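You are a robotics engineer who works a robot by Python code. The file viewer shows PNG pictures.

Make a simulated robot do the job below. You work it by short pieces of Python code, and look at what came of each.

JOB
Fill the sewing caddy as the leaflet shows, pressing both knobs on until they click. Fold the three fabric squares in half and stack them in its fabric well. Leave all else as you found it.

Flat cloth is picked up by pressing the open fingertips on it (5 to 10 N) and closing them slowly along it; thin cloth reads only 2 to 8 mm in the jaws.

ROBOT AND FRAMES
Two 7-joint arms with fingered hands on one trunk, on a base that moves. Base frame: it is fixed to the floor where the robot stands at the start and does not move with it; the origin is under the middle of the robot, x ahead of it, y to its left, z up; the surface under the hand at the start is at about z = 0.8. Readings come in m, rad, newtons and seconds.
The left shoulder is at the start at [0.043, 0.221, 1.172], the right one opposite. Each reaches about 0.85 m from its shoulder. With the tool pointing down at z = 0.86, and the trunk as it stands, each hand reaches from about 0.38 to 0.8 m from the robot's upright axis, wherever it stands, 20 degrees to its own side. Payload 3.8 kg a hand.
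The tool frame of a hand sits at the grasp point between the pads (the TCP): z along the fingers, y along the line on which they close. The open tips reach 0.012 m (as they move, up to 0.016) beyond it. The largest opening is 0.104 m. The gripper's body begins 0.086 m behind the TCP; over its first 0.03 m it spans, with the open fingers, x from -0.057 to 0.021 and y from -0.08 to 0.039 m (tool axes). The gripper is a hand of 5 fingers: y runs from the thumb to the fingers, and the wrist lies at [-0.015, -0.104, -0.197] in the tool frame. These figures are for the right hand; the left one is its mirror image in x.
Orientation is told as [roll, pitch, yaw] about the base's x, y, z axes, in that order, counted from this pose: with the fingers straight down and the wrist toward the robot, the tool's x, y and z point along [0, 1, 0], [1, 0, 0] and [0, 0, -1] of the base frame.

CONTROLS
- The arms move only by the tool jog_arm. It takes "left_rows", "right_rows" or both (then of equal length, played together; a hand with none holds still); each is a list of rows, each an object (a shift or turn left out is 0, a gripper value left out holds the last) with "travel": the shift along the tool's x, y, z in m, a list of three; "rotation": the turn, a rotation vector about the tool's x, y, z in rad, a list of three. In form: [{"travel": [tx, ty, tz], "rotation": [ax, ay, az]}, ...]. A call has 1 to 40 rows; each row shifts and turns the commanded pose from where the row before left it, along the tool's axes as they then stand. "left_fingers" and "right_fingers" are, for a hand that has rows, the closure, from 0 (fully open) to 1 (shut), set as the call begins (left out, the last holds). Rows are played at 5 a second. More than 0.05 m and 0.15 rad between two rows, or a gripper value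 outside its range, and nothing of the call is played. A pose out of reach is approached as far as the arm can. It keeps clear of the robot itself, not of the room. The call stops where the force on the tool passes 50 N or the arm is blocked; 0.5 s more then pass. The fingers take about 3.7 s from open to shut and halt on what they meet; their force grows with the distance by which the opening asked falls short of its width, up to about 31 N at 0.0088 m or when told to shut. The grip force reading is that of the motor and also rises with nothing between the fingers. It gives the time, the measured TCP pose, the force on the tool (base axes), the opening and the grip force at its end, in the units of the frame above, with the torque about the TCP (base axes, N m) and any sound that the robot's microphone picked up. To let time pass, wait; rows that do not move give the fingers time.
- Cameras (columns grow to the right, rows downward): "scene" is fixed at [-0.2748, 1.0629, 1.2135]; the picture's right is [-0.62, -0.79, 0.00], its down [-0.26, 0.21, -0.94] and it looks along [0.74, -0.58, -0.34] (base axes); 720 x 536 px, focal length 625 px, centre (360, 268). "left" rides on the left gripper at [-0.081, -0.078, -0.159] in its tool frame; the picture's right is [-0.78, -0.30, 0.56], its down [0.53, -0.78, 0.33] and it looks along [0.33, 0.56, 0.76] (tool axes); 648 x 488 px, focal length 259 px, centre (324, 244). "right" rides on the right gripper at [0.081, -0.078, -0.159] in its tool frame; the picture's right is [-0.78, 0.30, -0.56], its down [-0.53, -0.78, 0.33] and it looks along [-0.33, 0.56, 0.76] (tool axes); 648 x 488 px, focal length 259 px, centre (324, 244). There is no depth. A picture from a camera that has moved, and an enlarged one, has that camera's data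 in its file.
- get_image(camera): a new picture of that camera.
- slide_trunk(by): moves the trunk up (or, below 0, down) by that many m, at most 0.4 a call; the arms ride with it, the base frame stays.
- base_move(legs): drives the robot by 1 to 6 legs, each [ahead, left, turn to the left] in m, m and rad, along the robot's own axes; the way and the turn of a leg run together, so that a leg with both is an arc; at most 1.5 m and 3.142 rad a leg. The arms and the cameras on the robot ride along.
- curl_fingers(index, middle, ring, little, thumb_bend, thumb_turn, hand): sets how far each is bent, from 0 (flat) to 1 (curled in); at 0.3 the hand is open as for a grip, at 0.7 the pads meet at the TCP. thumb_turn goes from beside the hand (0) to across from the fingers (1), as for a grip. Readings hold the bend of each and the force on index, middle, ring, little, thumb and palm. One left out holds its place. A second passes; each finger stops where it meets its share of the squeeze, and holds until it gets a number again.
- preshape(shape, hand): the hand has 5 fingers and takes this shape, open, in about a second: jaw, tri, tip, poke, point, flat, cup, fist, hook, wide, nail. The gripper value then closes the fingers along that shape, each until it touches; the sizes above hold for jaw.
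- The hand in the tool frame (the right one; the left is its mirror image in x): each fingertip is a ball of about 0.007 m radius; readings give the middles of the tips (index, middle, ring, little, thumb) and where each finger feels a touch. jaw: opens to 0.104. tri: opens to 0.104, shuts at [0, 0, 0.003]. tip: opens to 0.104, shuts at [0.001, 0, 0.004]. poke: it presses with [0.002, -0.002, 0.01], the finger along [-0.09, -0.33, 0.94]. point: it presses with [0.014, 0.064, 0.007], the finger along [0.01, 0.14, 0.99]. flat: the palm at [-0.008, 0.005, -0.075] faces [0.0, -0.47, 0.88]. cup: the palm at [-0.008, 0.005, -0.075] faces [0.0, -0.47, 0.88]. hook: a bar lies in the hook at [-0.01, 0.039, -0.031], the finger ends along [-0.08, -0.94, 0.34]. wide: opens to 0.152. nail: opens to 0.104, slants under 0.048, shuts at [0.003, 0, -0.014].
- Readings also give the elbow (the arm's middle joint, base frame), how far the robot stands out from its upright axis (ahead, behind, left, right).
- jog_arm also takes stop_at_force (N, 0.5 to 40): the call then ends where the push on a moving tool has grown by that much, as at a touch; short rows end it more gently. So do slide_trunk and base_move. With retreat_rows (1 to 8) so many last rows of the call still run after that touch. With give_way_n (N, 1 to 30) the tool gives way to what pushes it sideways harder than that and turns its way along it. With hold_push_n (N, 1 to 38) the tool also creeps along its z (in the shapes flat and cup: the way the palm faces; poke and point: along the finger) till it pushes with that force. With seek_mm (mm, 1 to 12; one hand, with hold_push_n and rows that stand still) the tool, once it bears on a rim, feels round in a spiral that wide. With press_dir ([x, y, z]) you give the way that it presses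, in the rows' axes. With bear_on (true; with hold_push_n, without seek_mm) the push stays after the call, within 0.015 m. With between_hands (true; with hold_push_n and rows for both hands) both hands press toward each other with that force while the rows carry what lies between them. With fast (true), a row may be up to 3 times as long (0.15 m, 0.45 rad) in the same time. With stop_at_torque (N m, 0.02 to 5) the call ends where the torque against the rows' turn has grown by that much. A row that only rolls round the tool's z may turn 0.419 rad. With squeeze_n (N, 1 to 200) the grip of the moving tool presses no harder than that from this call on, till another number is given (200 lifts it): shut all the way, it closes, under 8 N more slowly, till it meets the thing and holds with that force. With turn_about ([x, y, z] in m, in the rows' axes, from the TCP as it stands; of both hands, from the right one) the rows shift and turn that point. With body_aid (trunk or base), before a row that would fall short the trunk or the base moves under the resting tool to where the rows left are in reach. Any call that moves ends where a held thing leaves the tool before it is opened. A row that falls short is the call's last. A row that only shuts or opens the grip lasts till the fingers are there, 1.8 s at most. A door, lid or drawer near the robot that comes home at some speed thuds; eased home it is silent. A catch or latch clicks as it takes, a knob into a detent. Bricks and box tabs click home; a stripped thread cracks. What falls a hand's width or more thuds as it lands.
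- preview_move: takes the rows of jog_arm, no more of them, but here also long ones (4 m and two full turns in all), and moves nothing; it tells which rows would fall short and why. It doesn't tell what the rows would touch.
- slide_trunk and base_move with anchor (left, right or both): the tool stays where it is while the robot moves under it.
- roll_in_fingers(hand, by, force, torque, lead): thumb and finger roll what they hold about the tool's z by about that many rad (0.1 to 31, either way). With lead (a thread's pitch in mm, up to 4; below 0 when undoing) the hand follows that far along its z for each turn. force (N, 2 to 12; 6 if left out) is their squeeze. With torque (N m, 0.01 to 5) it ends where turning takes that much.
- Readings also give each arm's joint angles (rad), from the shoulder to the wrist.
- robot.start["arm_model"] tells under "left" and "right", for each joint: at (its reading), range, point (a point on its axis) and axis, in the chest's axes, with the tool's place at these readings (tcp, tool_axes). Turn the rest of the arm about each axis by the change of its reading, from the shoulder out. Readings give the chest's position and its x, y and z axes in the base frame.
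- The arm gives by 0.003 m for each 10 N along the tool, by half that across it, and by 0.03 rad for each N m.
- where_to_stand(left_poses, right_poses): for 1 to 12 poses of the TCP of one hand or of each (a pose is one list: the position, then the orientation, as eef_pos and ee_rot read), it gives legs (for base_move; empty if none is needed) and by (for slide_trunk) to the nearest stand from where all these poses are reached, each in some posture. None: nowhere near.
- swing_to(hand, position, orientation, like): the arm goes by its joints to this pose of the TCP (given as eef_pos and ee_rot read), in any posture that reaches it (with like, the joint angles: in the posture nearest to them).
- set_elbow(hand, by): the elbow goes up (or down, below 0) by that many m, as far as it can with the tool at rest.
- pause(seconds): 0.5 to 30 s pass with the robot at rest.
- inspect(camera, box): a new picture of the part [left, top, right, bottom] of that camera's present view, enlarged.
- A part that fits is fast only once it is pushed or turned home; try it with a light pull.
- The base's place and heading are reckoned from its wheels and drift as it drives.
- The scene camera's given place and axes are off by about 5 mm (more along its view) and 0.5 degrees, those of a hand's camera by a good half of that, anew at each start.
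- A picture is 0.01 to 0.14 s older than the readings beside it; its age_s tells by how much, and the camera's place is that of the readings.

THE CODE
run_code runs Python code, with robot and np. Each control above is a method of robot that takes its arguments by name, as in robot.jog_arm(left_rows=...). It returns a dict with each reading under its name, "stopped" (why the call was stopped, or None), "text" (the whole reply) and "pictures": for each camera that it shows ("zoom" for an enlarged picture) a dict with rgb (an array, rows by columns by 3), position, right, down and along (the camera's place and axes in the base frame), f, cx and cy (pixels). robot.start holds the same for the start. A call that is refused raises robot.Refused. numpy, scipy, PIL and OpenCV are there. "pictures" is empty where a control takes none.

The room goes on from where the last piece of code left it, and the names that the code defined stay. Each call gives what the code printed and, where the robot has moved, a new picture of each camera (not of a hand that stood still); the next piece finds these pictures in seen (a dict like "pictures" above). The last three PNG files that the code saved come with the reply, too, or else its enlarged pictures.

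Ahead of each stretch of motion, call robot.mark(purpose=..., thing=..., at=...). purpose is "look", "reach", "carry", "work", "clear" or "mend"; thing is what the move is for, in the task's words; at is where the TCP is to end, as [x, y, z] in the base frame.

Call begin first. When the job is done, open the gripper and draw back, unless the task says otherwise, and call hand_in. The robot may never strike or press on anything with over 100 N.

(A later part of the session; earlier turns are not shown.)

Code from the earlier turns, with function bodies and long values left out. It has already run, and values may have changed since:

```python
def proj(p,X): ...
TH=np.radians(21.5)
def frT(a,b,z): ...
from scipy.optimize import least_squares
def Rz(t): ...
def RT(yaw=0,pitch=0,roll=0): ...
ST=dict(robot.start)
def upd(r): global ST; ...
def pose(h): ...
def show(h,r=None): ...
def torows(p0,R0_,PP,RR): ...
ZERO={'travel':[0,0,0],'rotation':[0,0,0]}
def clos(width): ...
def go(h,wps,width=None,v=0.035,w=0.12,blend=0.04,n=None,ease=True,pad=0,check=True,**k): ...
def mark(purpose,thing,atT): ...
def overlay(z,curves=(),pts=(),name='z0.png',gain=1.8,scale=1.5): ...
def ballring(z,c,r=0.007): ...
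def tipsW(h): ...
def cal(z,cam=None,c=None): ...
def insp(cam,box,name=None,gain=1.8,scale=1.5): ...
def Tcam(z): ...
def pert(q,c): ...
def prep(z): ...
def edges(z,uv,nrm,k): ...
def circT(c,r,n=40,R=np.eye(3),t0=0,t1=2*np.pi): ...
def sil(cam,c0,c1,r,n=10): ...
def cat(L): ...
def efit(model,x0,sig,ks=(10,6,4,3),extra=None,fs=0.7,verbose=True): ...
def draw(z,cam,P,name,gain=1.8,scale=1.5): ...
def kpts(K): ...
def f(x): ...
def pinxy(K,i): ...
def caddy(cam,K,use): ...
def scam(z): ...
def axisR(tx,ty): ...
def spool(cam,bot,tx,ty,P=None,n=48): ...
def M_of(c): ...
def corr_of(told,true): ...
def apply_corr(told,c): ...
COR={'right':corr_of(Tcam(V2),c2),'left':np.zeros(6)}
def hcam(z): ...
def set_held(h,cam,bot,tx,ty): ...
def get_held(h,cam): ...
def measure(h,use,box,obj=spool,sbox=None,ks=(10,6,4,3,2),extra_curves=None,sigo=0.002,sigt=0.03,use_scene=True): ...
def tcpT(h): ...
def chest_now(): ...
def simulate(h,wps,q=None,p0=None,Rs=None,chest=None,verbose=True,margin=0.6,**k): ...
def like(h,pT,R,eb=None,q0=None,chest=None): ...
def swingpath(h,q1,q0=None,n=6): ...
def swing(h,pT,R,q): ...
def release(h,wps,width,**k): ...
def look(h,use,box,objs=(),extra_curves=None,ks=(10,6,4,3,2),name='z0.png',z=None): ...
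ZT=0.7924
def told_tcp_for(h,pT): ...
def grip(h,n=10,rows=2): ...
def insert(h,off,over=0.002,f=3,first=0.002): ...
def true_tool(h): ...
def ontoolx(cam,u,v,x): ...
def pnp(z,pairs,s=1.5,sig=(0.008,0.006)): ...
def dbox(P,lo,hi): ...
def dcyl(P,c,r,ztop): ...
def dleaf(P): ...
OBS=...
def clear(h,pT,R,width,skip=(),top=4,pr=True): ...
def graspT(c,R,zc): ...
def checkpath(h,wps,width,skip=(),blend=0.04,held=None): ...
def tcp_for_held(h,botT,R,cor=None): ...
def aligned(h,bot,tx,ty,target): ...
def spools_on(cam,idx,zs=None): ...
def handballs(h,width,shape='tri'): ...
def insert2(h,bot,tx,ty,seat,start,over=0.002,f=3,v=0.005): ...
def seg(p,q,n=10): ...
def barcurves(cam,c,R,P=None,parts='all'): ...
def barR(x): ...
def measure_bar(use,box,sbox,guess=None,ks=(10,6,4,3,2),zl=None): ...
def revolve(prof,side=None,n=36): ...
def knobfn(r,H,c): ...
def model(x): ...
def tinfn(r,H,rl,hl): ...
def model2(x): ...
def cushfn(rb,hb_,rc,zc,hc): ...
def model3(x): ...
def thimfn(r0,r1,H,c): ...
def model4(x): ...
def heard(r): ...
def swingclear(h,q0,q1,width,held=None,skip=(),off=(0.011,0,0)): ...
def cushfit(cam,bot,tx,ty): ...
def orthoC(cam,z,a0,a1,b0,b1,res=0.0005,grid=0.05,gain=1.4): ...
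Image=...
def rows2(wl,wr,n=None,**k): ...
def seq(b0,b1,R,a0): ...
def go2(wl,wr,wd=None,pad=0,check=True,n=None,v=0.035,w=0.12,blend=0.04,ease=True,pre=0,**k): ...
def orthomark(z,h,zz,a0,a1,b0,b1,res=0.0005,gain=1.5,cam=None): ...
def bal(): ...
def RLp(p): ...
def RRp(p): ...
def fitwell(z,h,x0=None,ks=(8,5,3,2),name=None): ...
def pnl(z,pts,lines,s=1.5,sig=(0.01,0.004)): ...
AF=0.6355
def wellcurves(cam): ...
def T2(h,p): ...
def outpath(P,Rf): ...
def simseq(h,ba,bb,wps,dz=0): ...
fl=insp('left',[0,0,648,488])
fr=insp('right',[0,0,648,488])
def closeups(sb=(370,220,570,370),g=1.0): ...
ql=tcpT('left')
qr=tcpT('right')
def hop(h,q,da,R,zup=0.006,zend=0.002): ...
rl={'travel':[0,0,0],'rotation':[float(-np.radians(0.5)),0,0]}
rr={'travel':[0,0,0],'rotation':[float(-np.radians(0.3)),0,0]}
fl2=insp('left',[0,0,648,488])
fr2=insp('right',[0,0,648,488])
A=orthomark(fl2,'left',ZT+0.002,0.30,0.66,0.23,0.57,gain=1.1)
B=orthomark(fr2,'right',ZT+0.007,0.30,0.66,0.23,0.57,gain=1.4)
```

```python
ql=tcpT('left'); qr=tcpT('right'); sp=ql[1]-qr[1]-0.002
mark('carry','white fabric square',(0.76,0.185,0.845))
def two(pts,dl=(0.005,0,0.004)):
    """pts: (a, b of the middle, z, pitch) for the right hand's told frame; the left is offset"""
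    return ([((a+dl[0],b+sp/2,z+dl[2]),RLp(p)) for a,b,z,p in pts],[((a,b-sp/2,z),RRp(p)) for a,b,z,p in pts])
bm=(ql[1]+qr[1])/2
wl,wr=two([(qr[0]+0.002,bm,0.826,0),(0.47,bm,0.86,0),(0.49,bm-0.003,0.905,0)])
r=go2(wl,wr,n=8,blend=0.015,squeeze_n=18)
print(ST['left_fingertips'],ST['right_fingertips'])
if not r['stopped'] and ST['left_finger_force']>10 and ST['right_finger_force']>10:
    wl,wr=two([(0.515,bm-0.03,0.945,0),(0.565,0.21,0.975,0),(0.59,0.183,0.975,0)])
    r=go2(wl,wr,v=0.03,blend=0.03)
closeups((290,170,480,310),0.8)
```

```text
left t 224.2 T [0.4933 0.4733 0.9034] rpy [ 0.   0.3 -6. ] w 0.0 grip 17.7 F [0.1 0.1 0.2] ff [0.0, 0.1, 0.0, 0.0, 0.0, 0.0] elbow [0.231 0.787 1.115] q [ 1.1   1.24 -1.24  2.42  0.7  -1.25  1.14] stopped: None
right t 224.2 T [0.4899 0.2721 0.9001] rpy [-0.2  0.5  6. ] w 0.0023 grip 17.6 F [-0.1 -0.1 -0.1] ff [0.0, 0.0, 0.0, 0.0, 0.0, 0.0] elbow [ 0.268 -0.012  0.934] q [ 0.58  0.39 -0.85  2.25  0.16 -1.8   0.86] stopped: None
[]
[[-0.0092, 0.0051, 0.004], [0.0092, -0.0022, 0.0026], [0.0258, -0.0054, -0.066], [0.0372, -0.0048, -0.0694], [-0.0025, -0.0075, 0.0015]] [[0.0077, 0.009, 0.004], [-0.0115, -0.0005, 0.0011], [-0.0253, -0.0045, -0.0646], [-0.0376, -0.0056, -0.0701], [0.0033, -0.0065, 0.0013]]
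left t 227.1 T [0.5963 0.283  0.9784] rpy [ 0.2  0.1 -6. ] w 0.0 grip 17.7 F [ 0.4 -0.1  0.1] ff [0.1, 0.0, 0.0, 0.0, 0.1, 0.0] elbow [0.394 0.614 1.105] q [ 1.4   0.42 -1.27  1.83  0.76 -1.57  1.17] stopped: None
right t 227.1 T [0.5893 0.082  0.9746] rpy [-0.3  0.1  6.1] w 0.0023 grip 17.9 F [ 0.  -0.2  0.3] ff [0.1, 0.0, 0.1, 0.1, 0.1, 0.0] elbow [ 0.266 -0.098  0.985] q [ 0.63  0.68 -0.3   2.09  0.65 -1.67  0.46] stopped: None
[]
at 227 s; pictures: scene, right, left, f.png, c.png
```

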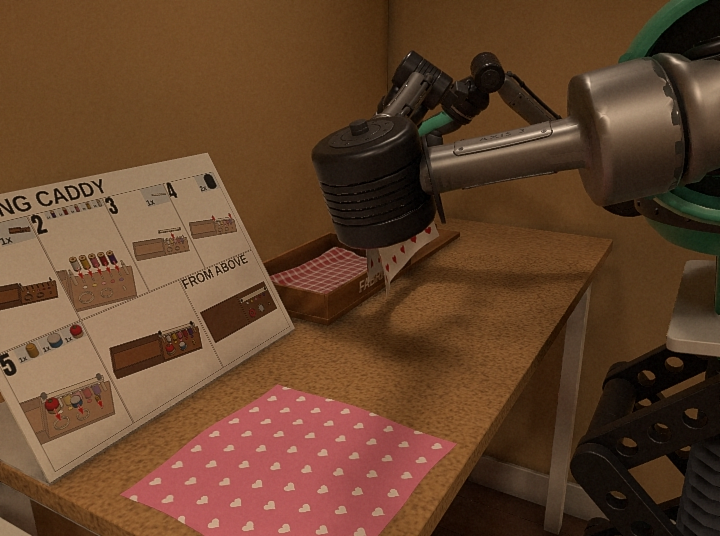

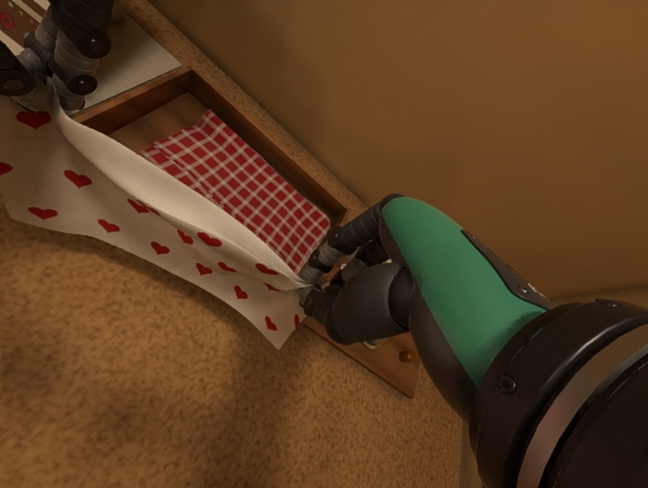

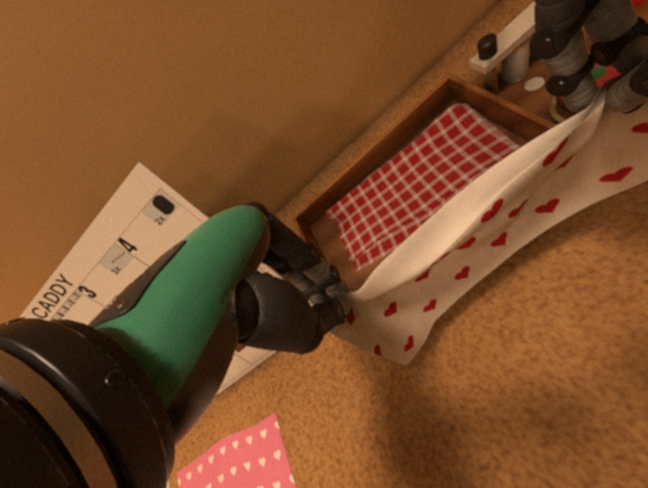

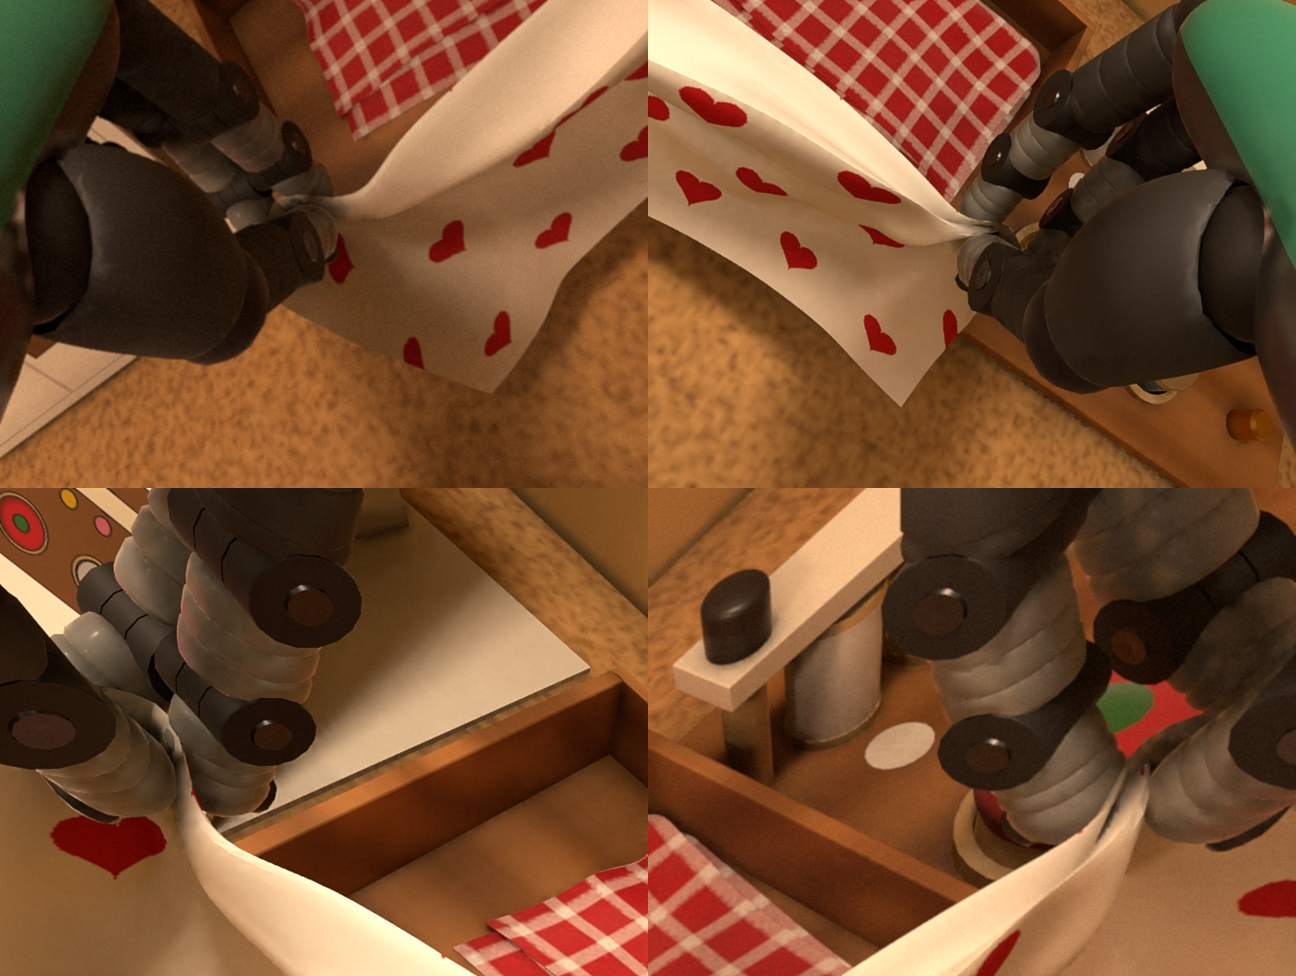

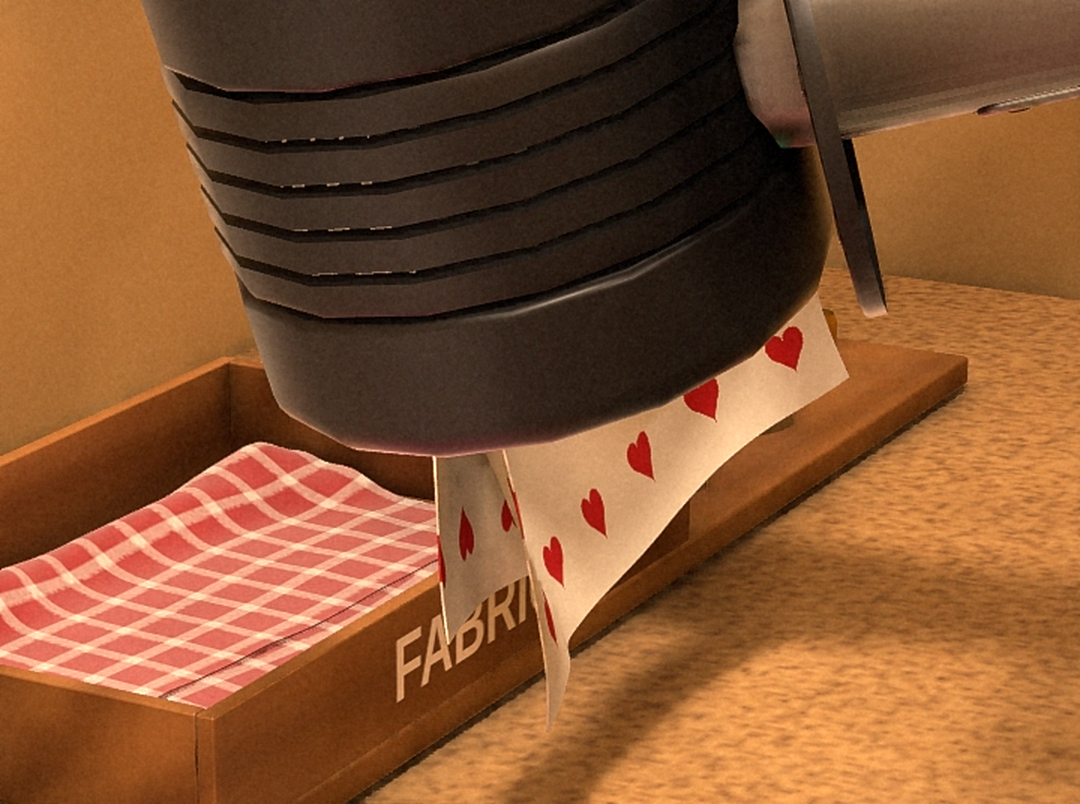

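```python
zr=insp('right',[60,40,380,280],'b.png',gain=2.2); zl=insp('left',[270,50,590,290],'a.png',gain=1.5)
for z in(zl,zr):
    for X in [(0.8165,0.048,0.848),(0.8165,0.345,0.848),(0.8165,0.048,0.807),(0.8165,0.345,0.807),(AF,0.345,0.848),(AF,0.048,0.848)]: print(z['cam'],X,(proj(hcam(z),np.array(X))*1.5).round())
```

```text
left (0.8165, 0.048, 0.848) [553.  80.]
left (0.8165, 0.345, 0.848) [ 77. 512.]
left (0.8165, 0.048, 0.807) [569. 150.]
left (0.8165, 0.345, 0.807) [122. 540.]
left (0.6355, 0.345, 0.848) [212. 802.]
left (0.6355, 0.048, 0.848) [945. 281.]
right (0.8165, 0.048, 0.848) [869. 523.]
right (0.8165, 0.345, 0.848) [392.  88.]
right (0.8165, 0.048, 0.807) [826. 553.]
right (0.8165, 0.345, 0.807) [378. 159.]
right (0.6355, 0.345, 0.848) [ -8. 274.]
right (0.6355, 0.048, 0.848) [727. 805.]
at 227 s; pictures: b.png, a.png
```

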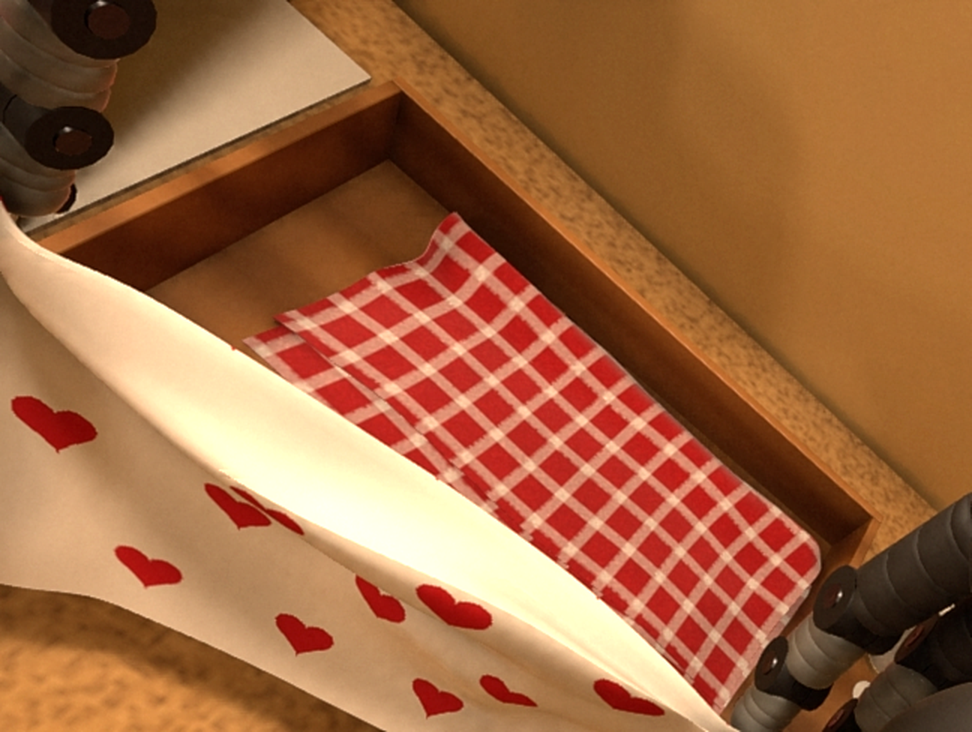

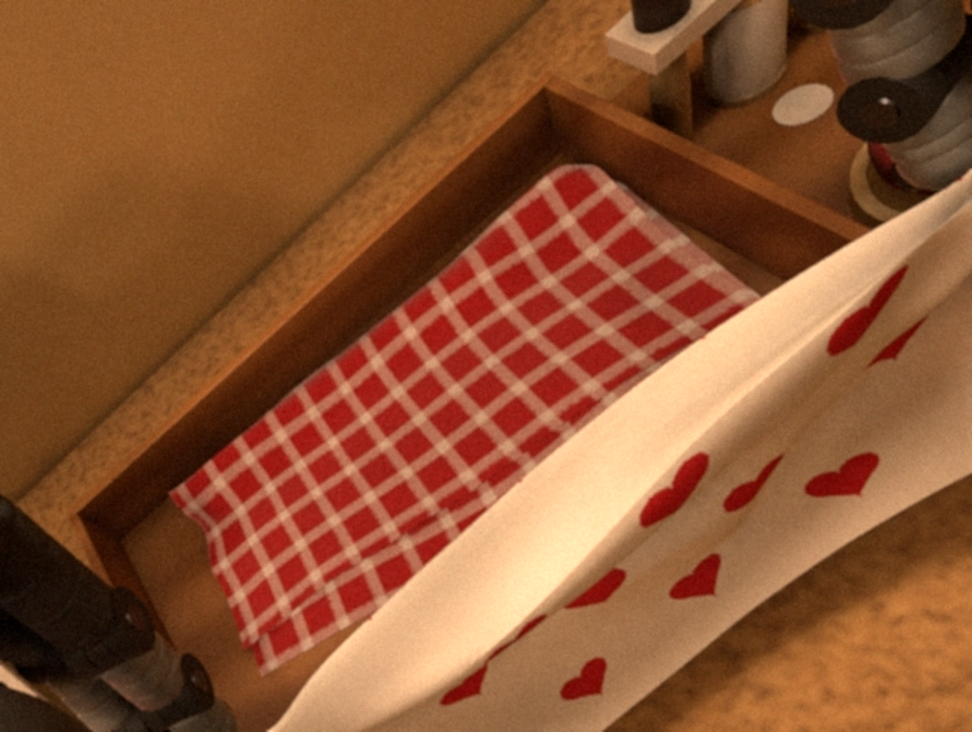

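```python
def pnp2(z,pairs,s=1.5,sig=(0.002,0.002)):
    c0=hcam(z); h=z['cam']
    def f(x): return np.r_[np.concatenate([proj(pert(c0,x),np.array(X))*s-[u,v] for X,u,v in pairs])/2,x[:3]/sig[0],x[3:]/sig[1]]
    r=least_squares(f,np.zeros(6),x_scale=0.001); COR[h]=corr_of(Tcam(z),pert(c0,r.x)); print(h,'res',(r.fun[:-6]*2).round(1),'true-told',(true_tool(h)[0]-tcpT(h)).round(4))
pnp2(zl,[((0.8165,0.048,0.848),547,88),((0.8165,0.345,0.848),78,514),((0.8165,0.345,0.807),121,540)])
pnp2(zr,[((0.8165,0.048,0.848),873,519),((0.8165,0.345,0.848),403,92),((0.8165,0.345,0.807),389,158)])
ql=tcpT('left'); qr=tcpT('right'); ol=true_tool('left')[0]-ql; orr=true_tool('right')[0]-qr
print(ql+ol,qr+orr)
def lay(pts,bl,br):
    return ([((a-ol[0],bl,z-ol[2]),RLp(p)) for a,z,p in pts],[((a-orr[0],br,z-orr[2]),RRp(p)) for a,z,p in pts])
wl,wr=lay([(0.635,0.96,1),(0.685,0.918,4),(0.728,0.878,7)],ql[1],qr[1])
checkpath('left',wl,0.005); checkpath('right',wr,0.005)
r=go2(wl,wr,v=0.02,blend=0.03)
fl=insp('left',[0,0,648,488]); fr=insp('right',[0,0,648,488])
A=orthomark(fl,'left',0.816,0.61,0.85,0.02,0.37,gain=1.4); B=orthomark(fr,'right',0.816,0.61,0.85,0.02,0.37,gain=1.8)
Image.fromarray(np.concatenate([A,B],1)).save('o.png')
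z=insp('scene',[240,190,420,330],'c.png',gain=1.8)
```

```text
left res [ 1.1 -1.4 -1.5 -0.1  0.3  1.7] true-told [ 0.001   0.006  -0.0052]
right res [ 0.8  2.1 -0.5 -2.8 -1.3  2. ] true-told [ 0.005   0.0109 -0.0001]
[0.5974 0.2891 0.9732] [0.5942 0.093  0.9745]
path clearance [('leaflet', 0.0456, [0.727, 0.283, 0.883]), ('well left', 0.0484, [0.727, 0.283, 0.883]), ('well front', 0.0621, [0.698, 0.283, 0.91]), ('well back', 0.0694, [0.727, 0.283, 0.883])]
path clearance [('well right', 0.0392, [0.723, 0.082, 0.878]), ('bar', 0.0485, [0.723, 0.082, 0.878]), ('well front', 0.0621, [0.694, 0.082, 0.905]), ('well back', 0.0694, [0.723, 0.082, 0.878])]
left t 230.1 T [0.7262 0.2831 0.8835] rpy [-0.1 -6.9 -5.6] w 0.0 grip 17.7 F [ 0.1 -0.1  0.1] ff [0.0, 0.0, 0.0, 0.0, 0.0, 0.0] elbow [0.396 0.569 1.076] q [ 1.31  0.27 -1.35  1.3   0.56 -1.12  1.04] stopped: None
right t 230.1 T [0.7237 0.083  0.8779] rpy [ 0.4 -7.   5.9] w 0.0023 grip 18.5 F [0.3 0.1 0.4] ff [0.1, 0.1, 0.1, 0.0, 0.0, 0.0] elbow [ 0.297 -0.05   0.975] q [ 0.73  0.5  -0.44  1.54  0.47 -1.17  0.3 ] stopped: None
[]
at 230 s; pictures: scene, right, left, o.png, c.png
```

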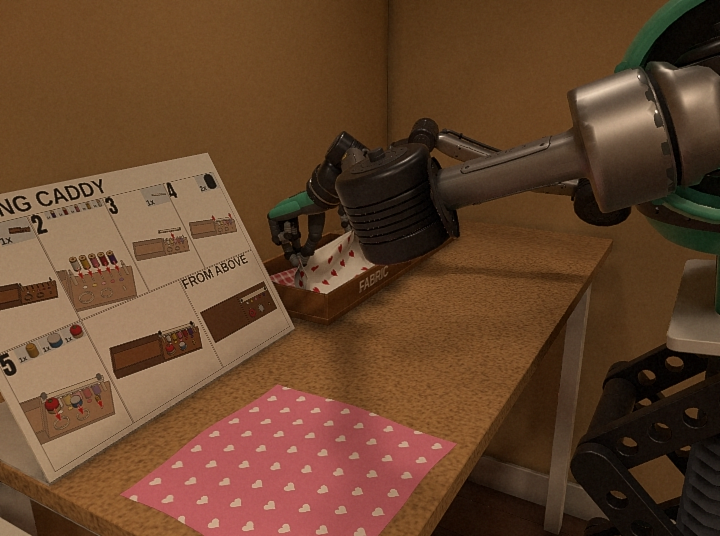

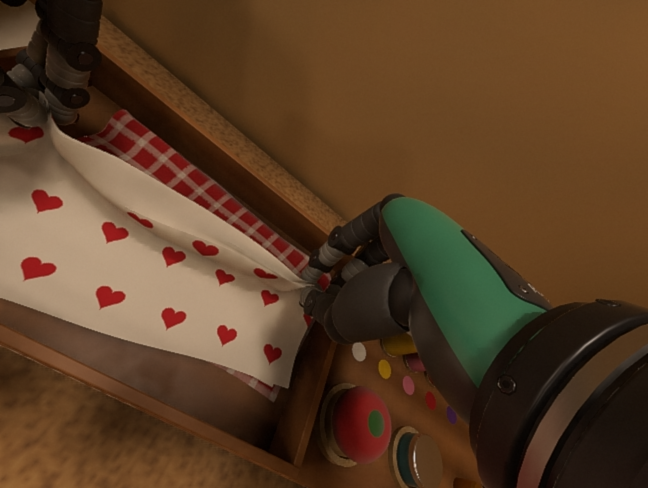

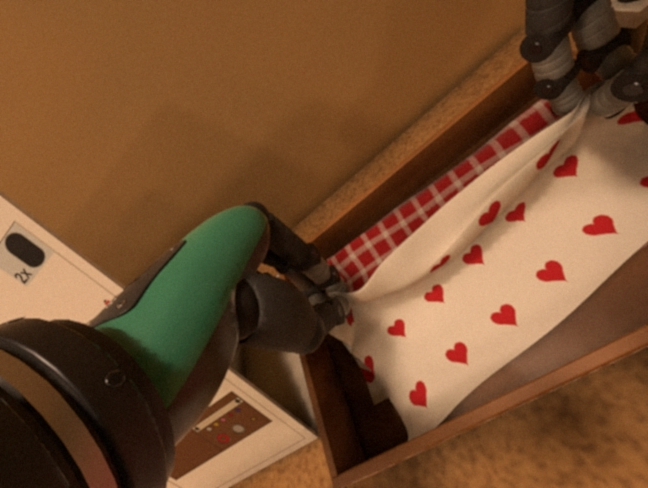

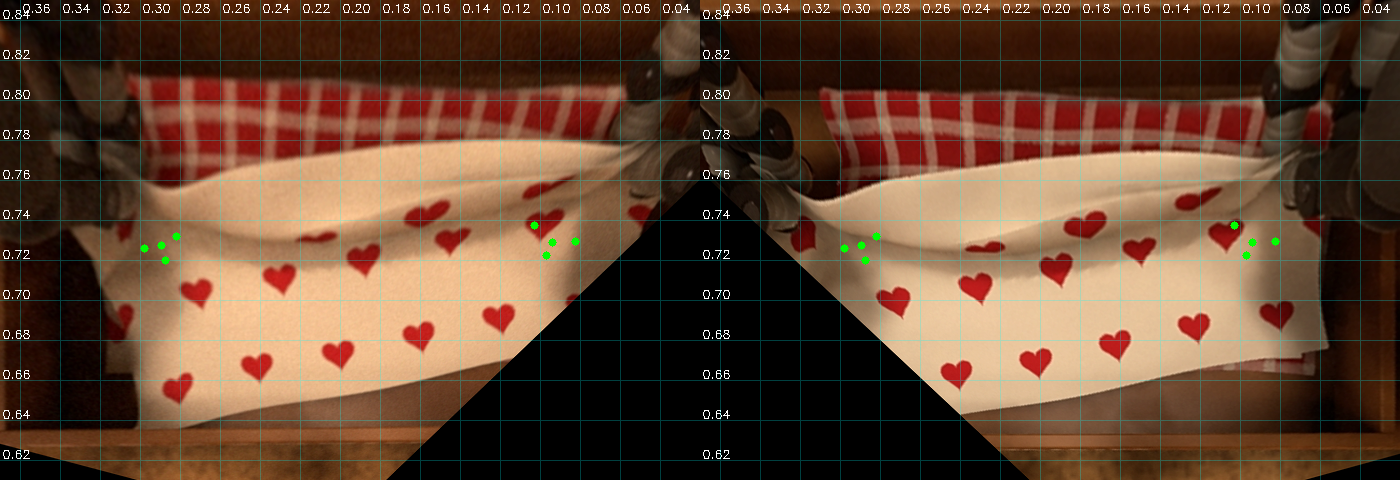

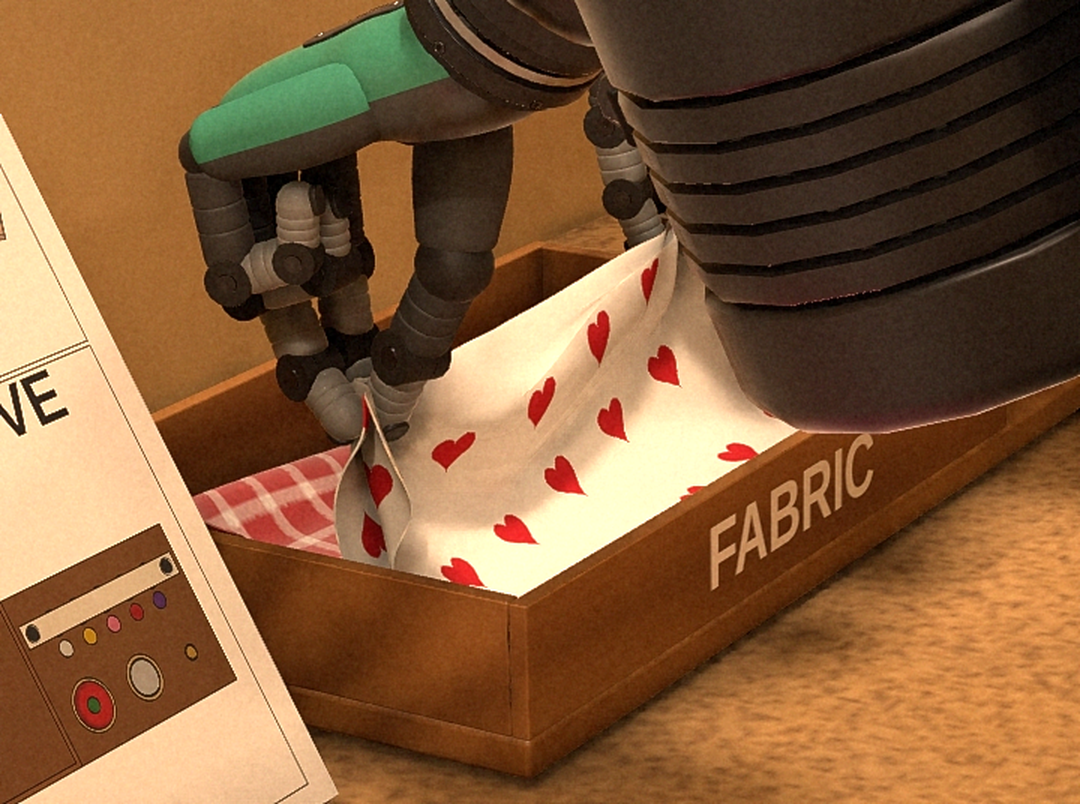

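```python
wl=[(T2('left',(0.758,0.2885,0.858)),RLp(10)),(T2('left',(0.778,0.2875,0.840)),RLp(12))]
wr=[(T2('right',(0.752,0.0945,0.856)),RRp(10)),(T2('right',(0.768,0.0955,0.837)),RRp(12))]
checkpath('left',wl,0.022); checkpath('right',wr,0.022)
r=go2(wl,wr,v=0.015,blend=0.02)
fl=insp('left',[0,0,648,488]); fr=insp('right',[0,0,648,488])
A=orthomark(fl,'left',0.818,0.61,0.85,0.02,0.37,gain=1.6); B=orthomark(fr,'right',0.818,0.61,0.85,0.02,0.37,gain=2)
Image.fromarray(np.concatenate([A,B],1)).save('o.png')
z=insp('scene',[240,190,420,330],'c.png',gain=1.8)
```

```text
path clearance [('well back', 0.0038, [0.777, 0.281, 0.845]), ('well left', 0.0356, [0.777, 0.281, 0.845]), ('leaflet', 0.0378, [0.777, 0.281, 0.845]), ('well front', 0.0654, [0.729, 0.283, 0.881])]
path clearance [('well back', 0.0115, [0.763, 0.085, 0.837]), ('bar', 0.0161, [0.763, 0.085, 0.837]), ('well right', 0.0285, [0.763, 0.085, 0.837]), ('wh', 0.0515, [0.763, 0.085, 0.837])]
left t 231.9 T [0.7773 0.2815 0.8452] rpy [  0.2 -11.9  -6.3] w 0.0 grip 18.1 F [ 0.1 -0.2  0.3] ff [0.0, 0.0, 0.0, 0.0, 0.0, 0.0] elbow [0.396 0.532 1.064] q [ 1.28  0.14 -1.37  0.99  0.46 -0.88  1.01] stopped: None
right t 231.9 T [0.7626 0.0838 0.8372] rpy [ -0.3 -12.    5.7] w 0.0023 grip 18.0 F [-0.2  0.1  0.5] ff [0.1, 0.0, 0.0, 0.0, 0.0, 0.0] elbow [ 0.305 -0.03   0.97 ] q [ 0.74  0.42 -0.47  1.34  0.4  -0.93  0.27] stopped: None
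[]
at 232 s; pictures: scene, right, left, o.png, c.png
```

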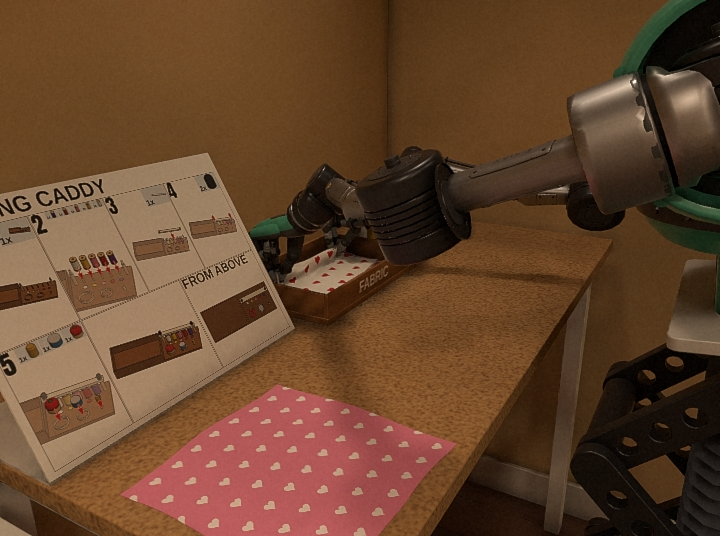

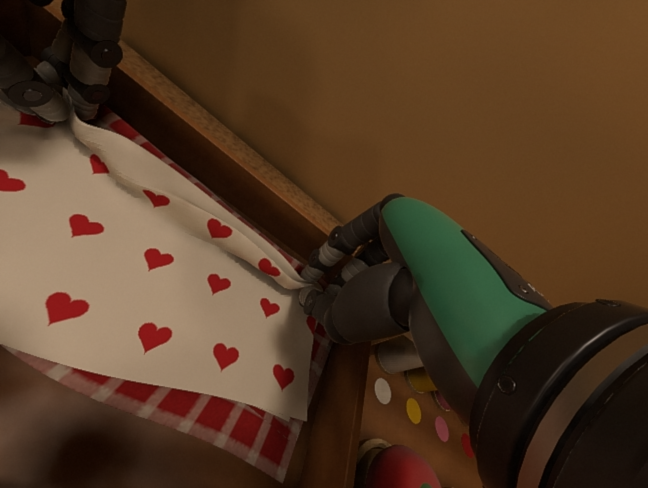

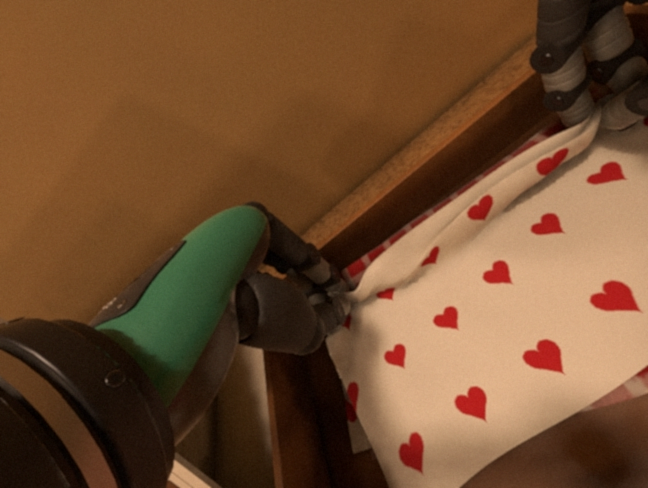

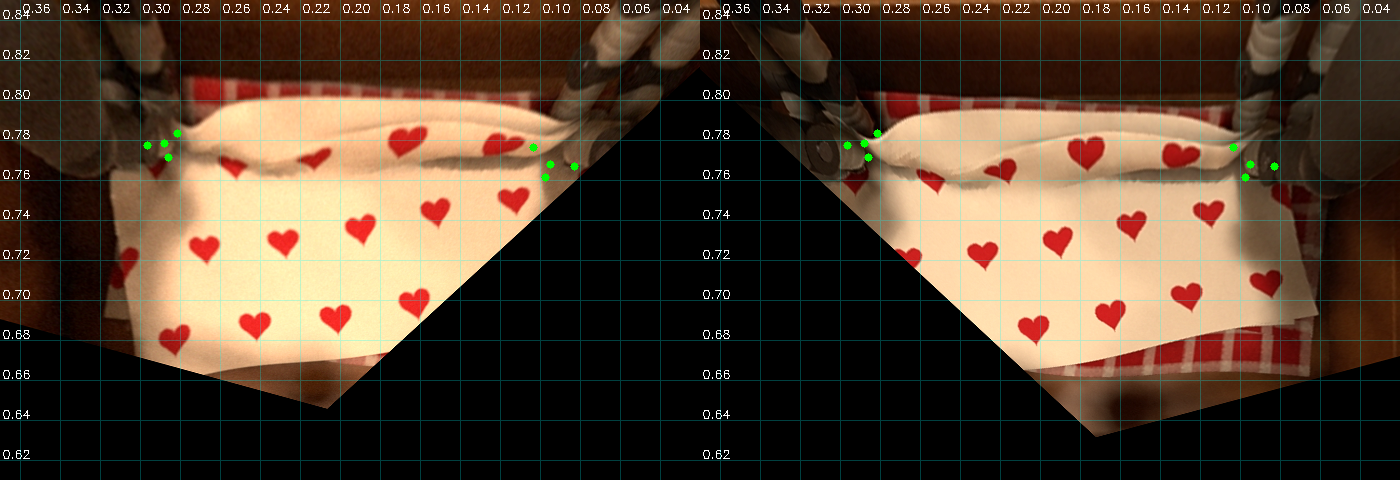

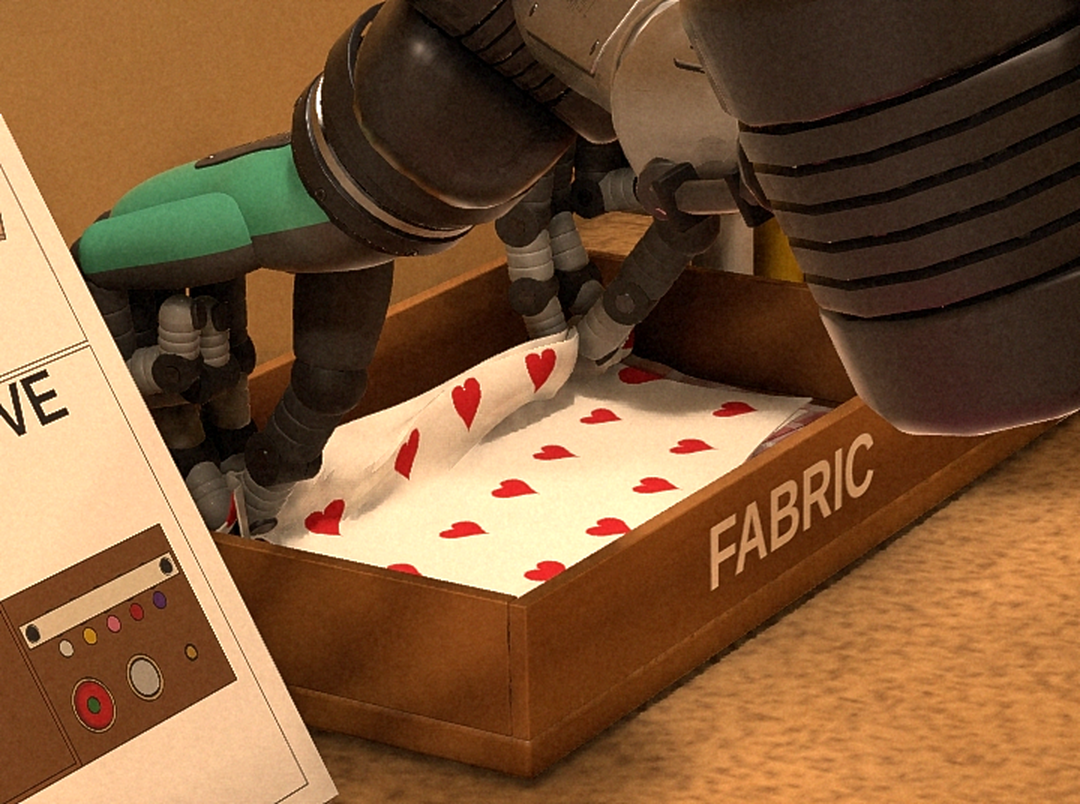

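```python
ql=tcpT('left'); qr=tcpT('right')
def outpath(P,Rf,da=0.0): return [((P[0]+da,P[1],P[2]+0.02),Rf(13)),((P[0]+0.003+da,P[1],P[2]+0.04),Rf(13)),((P[0]-0.06,P[1],P[2]+0.095),Rf(8))]
wl=outpath(ql,RLp,-0.001); wr=outpath(qr,RRp,0.003)
checkpath('left',wl,0.02,blend=0.015); checkpath('right',wr,0.02,blend=0.015)
mark('clear','white fabric square',(0.71,0.185,0.935))
r=go2(wl,wr,wd=0.02,pre=4,v=0.018,blend=0.015)
fl=insp('left',[0,0,648,488]); fr=insp('right',[0,0,648,488])
A=orthomark(fl,'left',0.818,0.61,0.85,0.02,0.37,gain=1.4); B=orthomark(fr,'right',0.818,0.61,0.85,0.02,0.37,gain=1.8)
Image.fromarray(np.concatenate([A,B],1)).save('o.png')
z=insp('scene',[240,200,420,330],'c.png',gain=1.8)
```

```text
path clearance [('well back', 0.0069, [0.777, 0.282, 0.849]), ('leaflet', 0.0382, [0.777, 0.282, 0.849]), ('well left', 0.0393, [0.777, 0.282, 0.849]), ('well front', 0.0873, [0.777, 0.282, 0.849])]
path clearance [('well back', 0.0136, [0.763, 0.084, 0.841]), ('bar', 0.0184, [0.763, 0.084, 0.841]), ('well right', 0.0314, [0.763, 0.084, 0.841]), ('wh', 0.053, [0.763, 0.084, 0.841])]
left t 235.6 T [0.7174 0.2812 0.9401] rpy [ 0.  -8.1 -5.7] w 0.0194 grip 0.1 F [0.1 0.1 0.3] ff [0.0, 0.1, 0.1, 0.0, 0.0, 0.0] elbow [0.402 0.58  1.098] q [ 1.39  0.3  -1.33  1.41  0.61 -1.23  1.04] stopped: None
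right t 235.6 T [0.703  0.083  0.9321] rpy [ 0.3 -8.   6. ] w 0.0201 grip 0.0 F [-0.1  0.   0.2] ff [0.1, 0.1, 0.0, 0.0, 0.0, 0.0] elbow [ 0.296 -0.063  0.981] q [ 0.73  0.54 -0.4   1.7   0.5  -1.31  0.33] stopped: None
[]
at 236 s; pictures: scene, right, left, o.png, c.png
```

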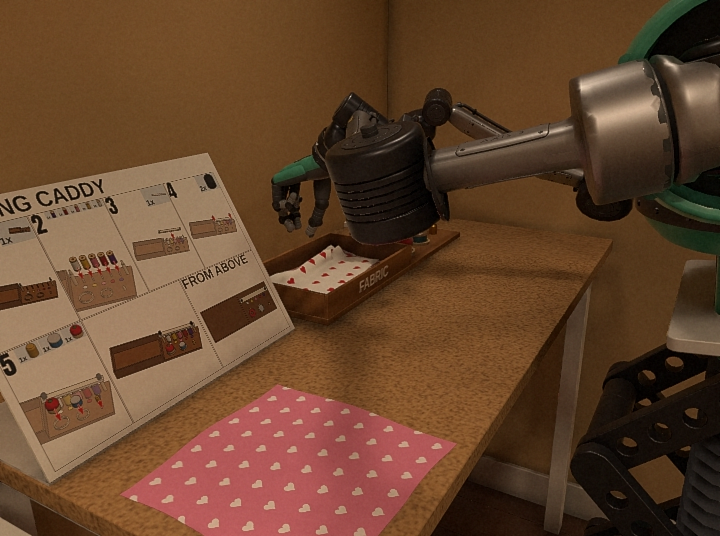

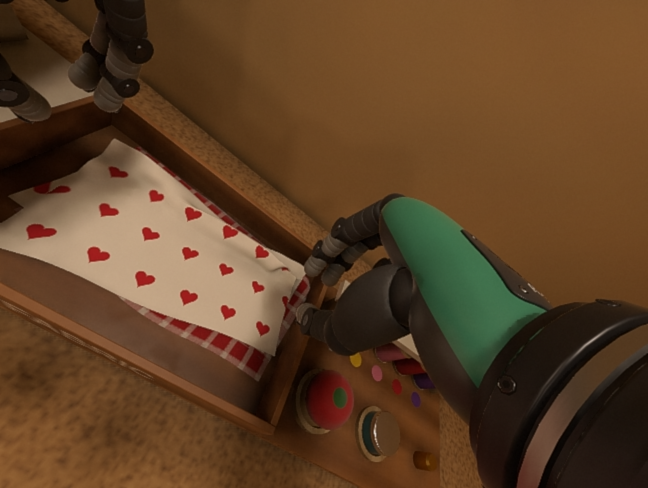

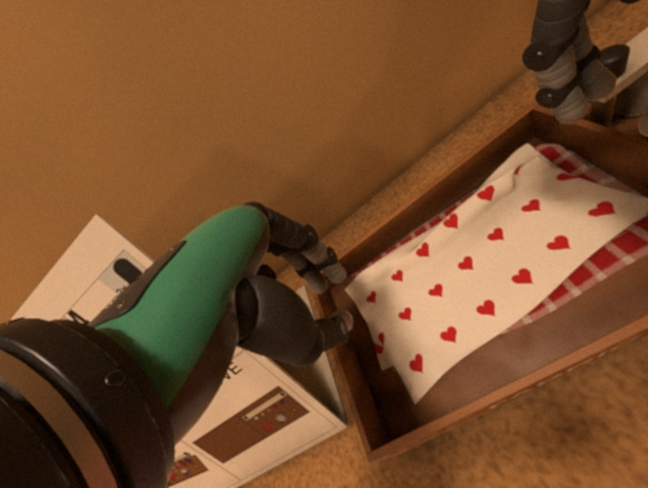

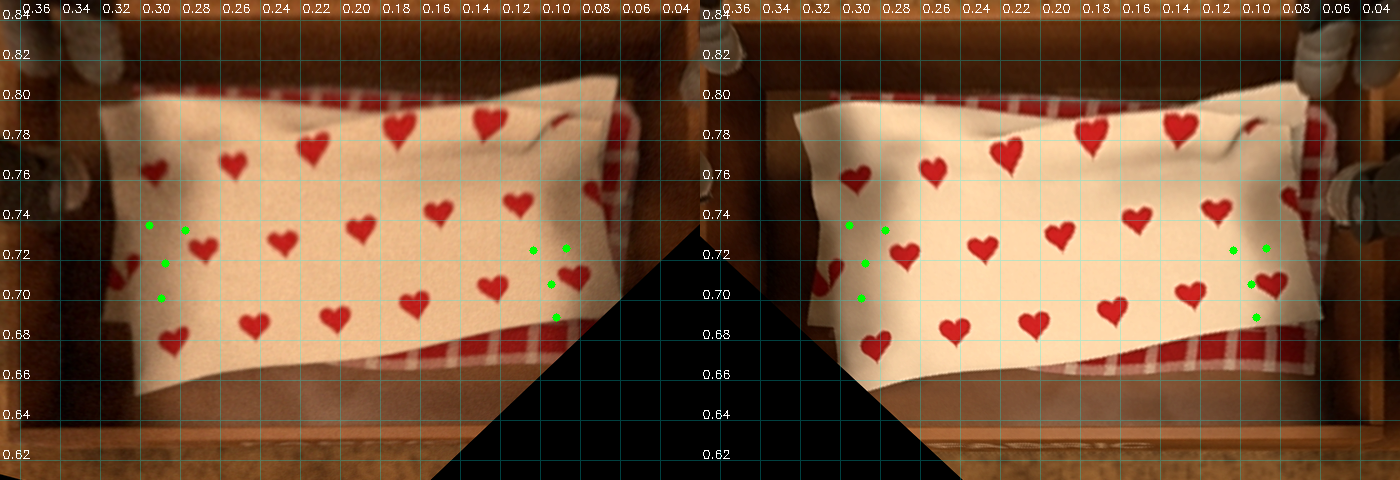

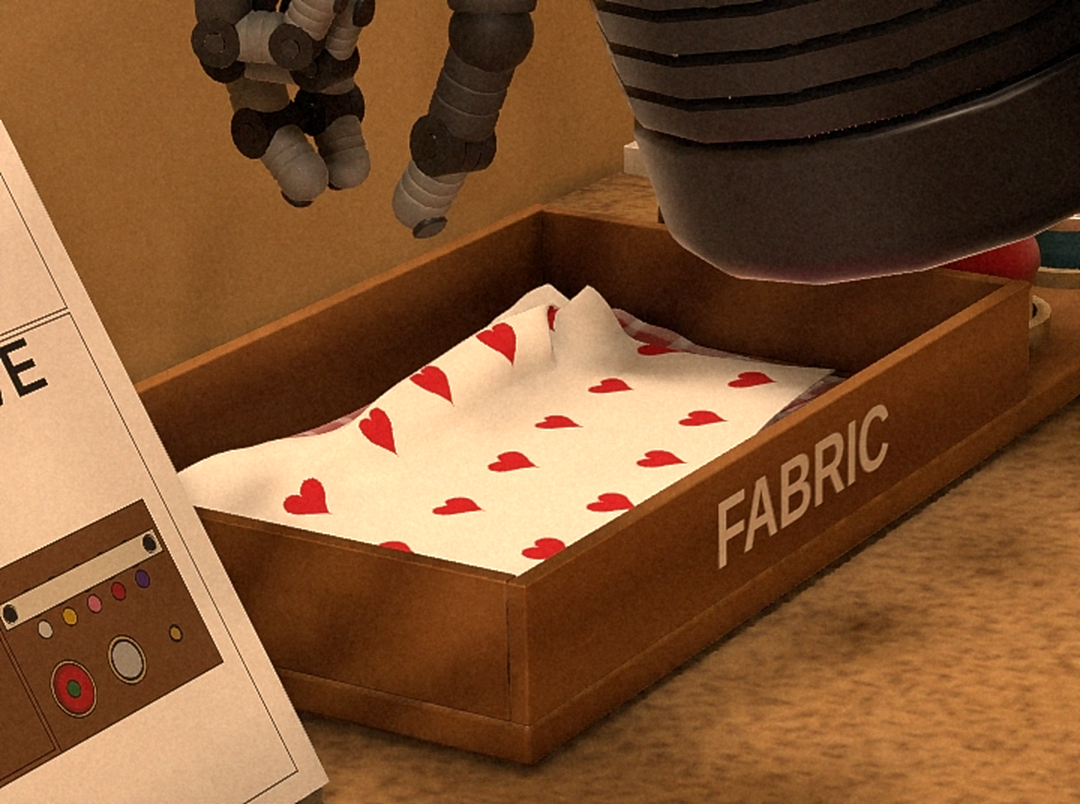

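```python
OBS['well front']=(lambda Q: np.linalg.norm(np.maximum(np.abs(Q-np.array([AF-0.003,0.1965,0.82]))-np.array([0.003,0.1545,0.028]),0),axis=1))
Rm=RT(0,0)
wl=[(T2('left',(0.63,0.285,0.89)),Rm),(T2('left',(0.622,0.285,0.86)),Rm),(T2('left',(0.622,0.285,0.825)),Rm)]
checkpath('left',wl,0.07,blend=0.02)
P,rad=handballs('left',0.07)
for da in(0,0.024):
    Q=np.array([0.622+da,0.285+da/2,0.822])+P@(Rz(-TH)@Rm).T; print({k:round(float((OBS[k](Q)-rad).min()),4) for k in('well front','well left','leaflet')})
mark('mend','white fabric square',(0.645,0.29,0.827))
r=go('left',wl,width=0.07,n=11,blend=0.02)
print(ST['left_fingertips'])
fl=insp('left',[0,0,648,488]); fr=insp('right',[0,0,648,488])
A=orthomark(fl,'left',0.810,0.57,0.83,0.15,0.37,gain=1.6); B=orthomark(fr,'right',0.810,0.57,0.83,0.15,0.37,gain=2)
Image.fromarray(np.concatenate([A,B],1)).save('o.png')
z=insp('scene',[250,200,430,340],'c.png',gain=1.8)
```

```text
path clearance [('well front', 0.0065, [0.621, 0.279, 0.83]), ('well left', 0.0206, [0.621, 0.279, 0.83]), ('leaflet', 0.0617, [0.714, 0.281, 0.938]), ('well back', 0.096, [0.714, 0.281, 0.938])]
{'well front': 0.0039, 'well left': 0.0182, 'leaflet': 0.0768}
{'well front': 0.0154, 'well left': 0.0126, 'leaflet': 0.0538}
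left t 238.3 T [0.6202 0.2792 0.8299] rpy [ 0.1 -0.2 -0.6] w 0.0703 grip 0.0 F [0.4 0.2 0.3] ff [0.1, 0.1, 0.0, 0.0, 0.0, 0.1] elbow [0.378 0.594 1.045] q [ 1.19  0.36 -1.42  1.61  0.49 -1.34  1.29] stopped: None
[[-0.009, 0.0417, 0.0055], [0.0088, 0.0416, 0.0042], [0.0257, -0.0073, -0.0551], [0.0362, -0.0092, -0.0625], [-0.0003, -0.0431, 0.003]]
at 238 s; pictures: scene, left, o.png, c.png
```

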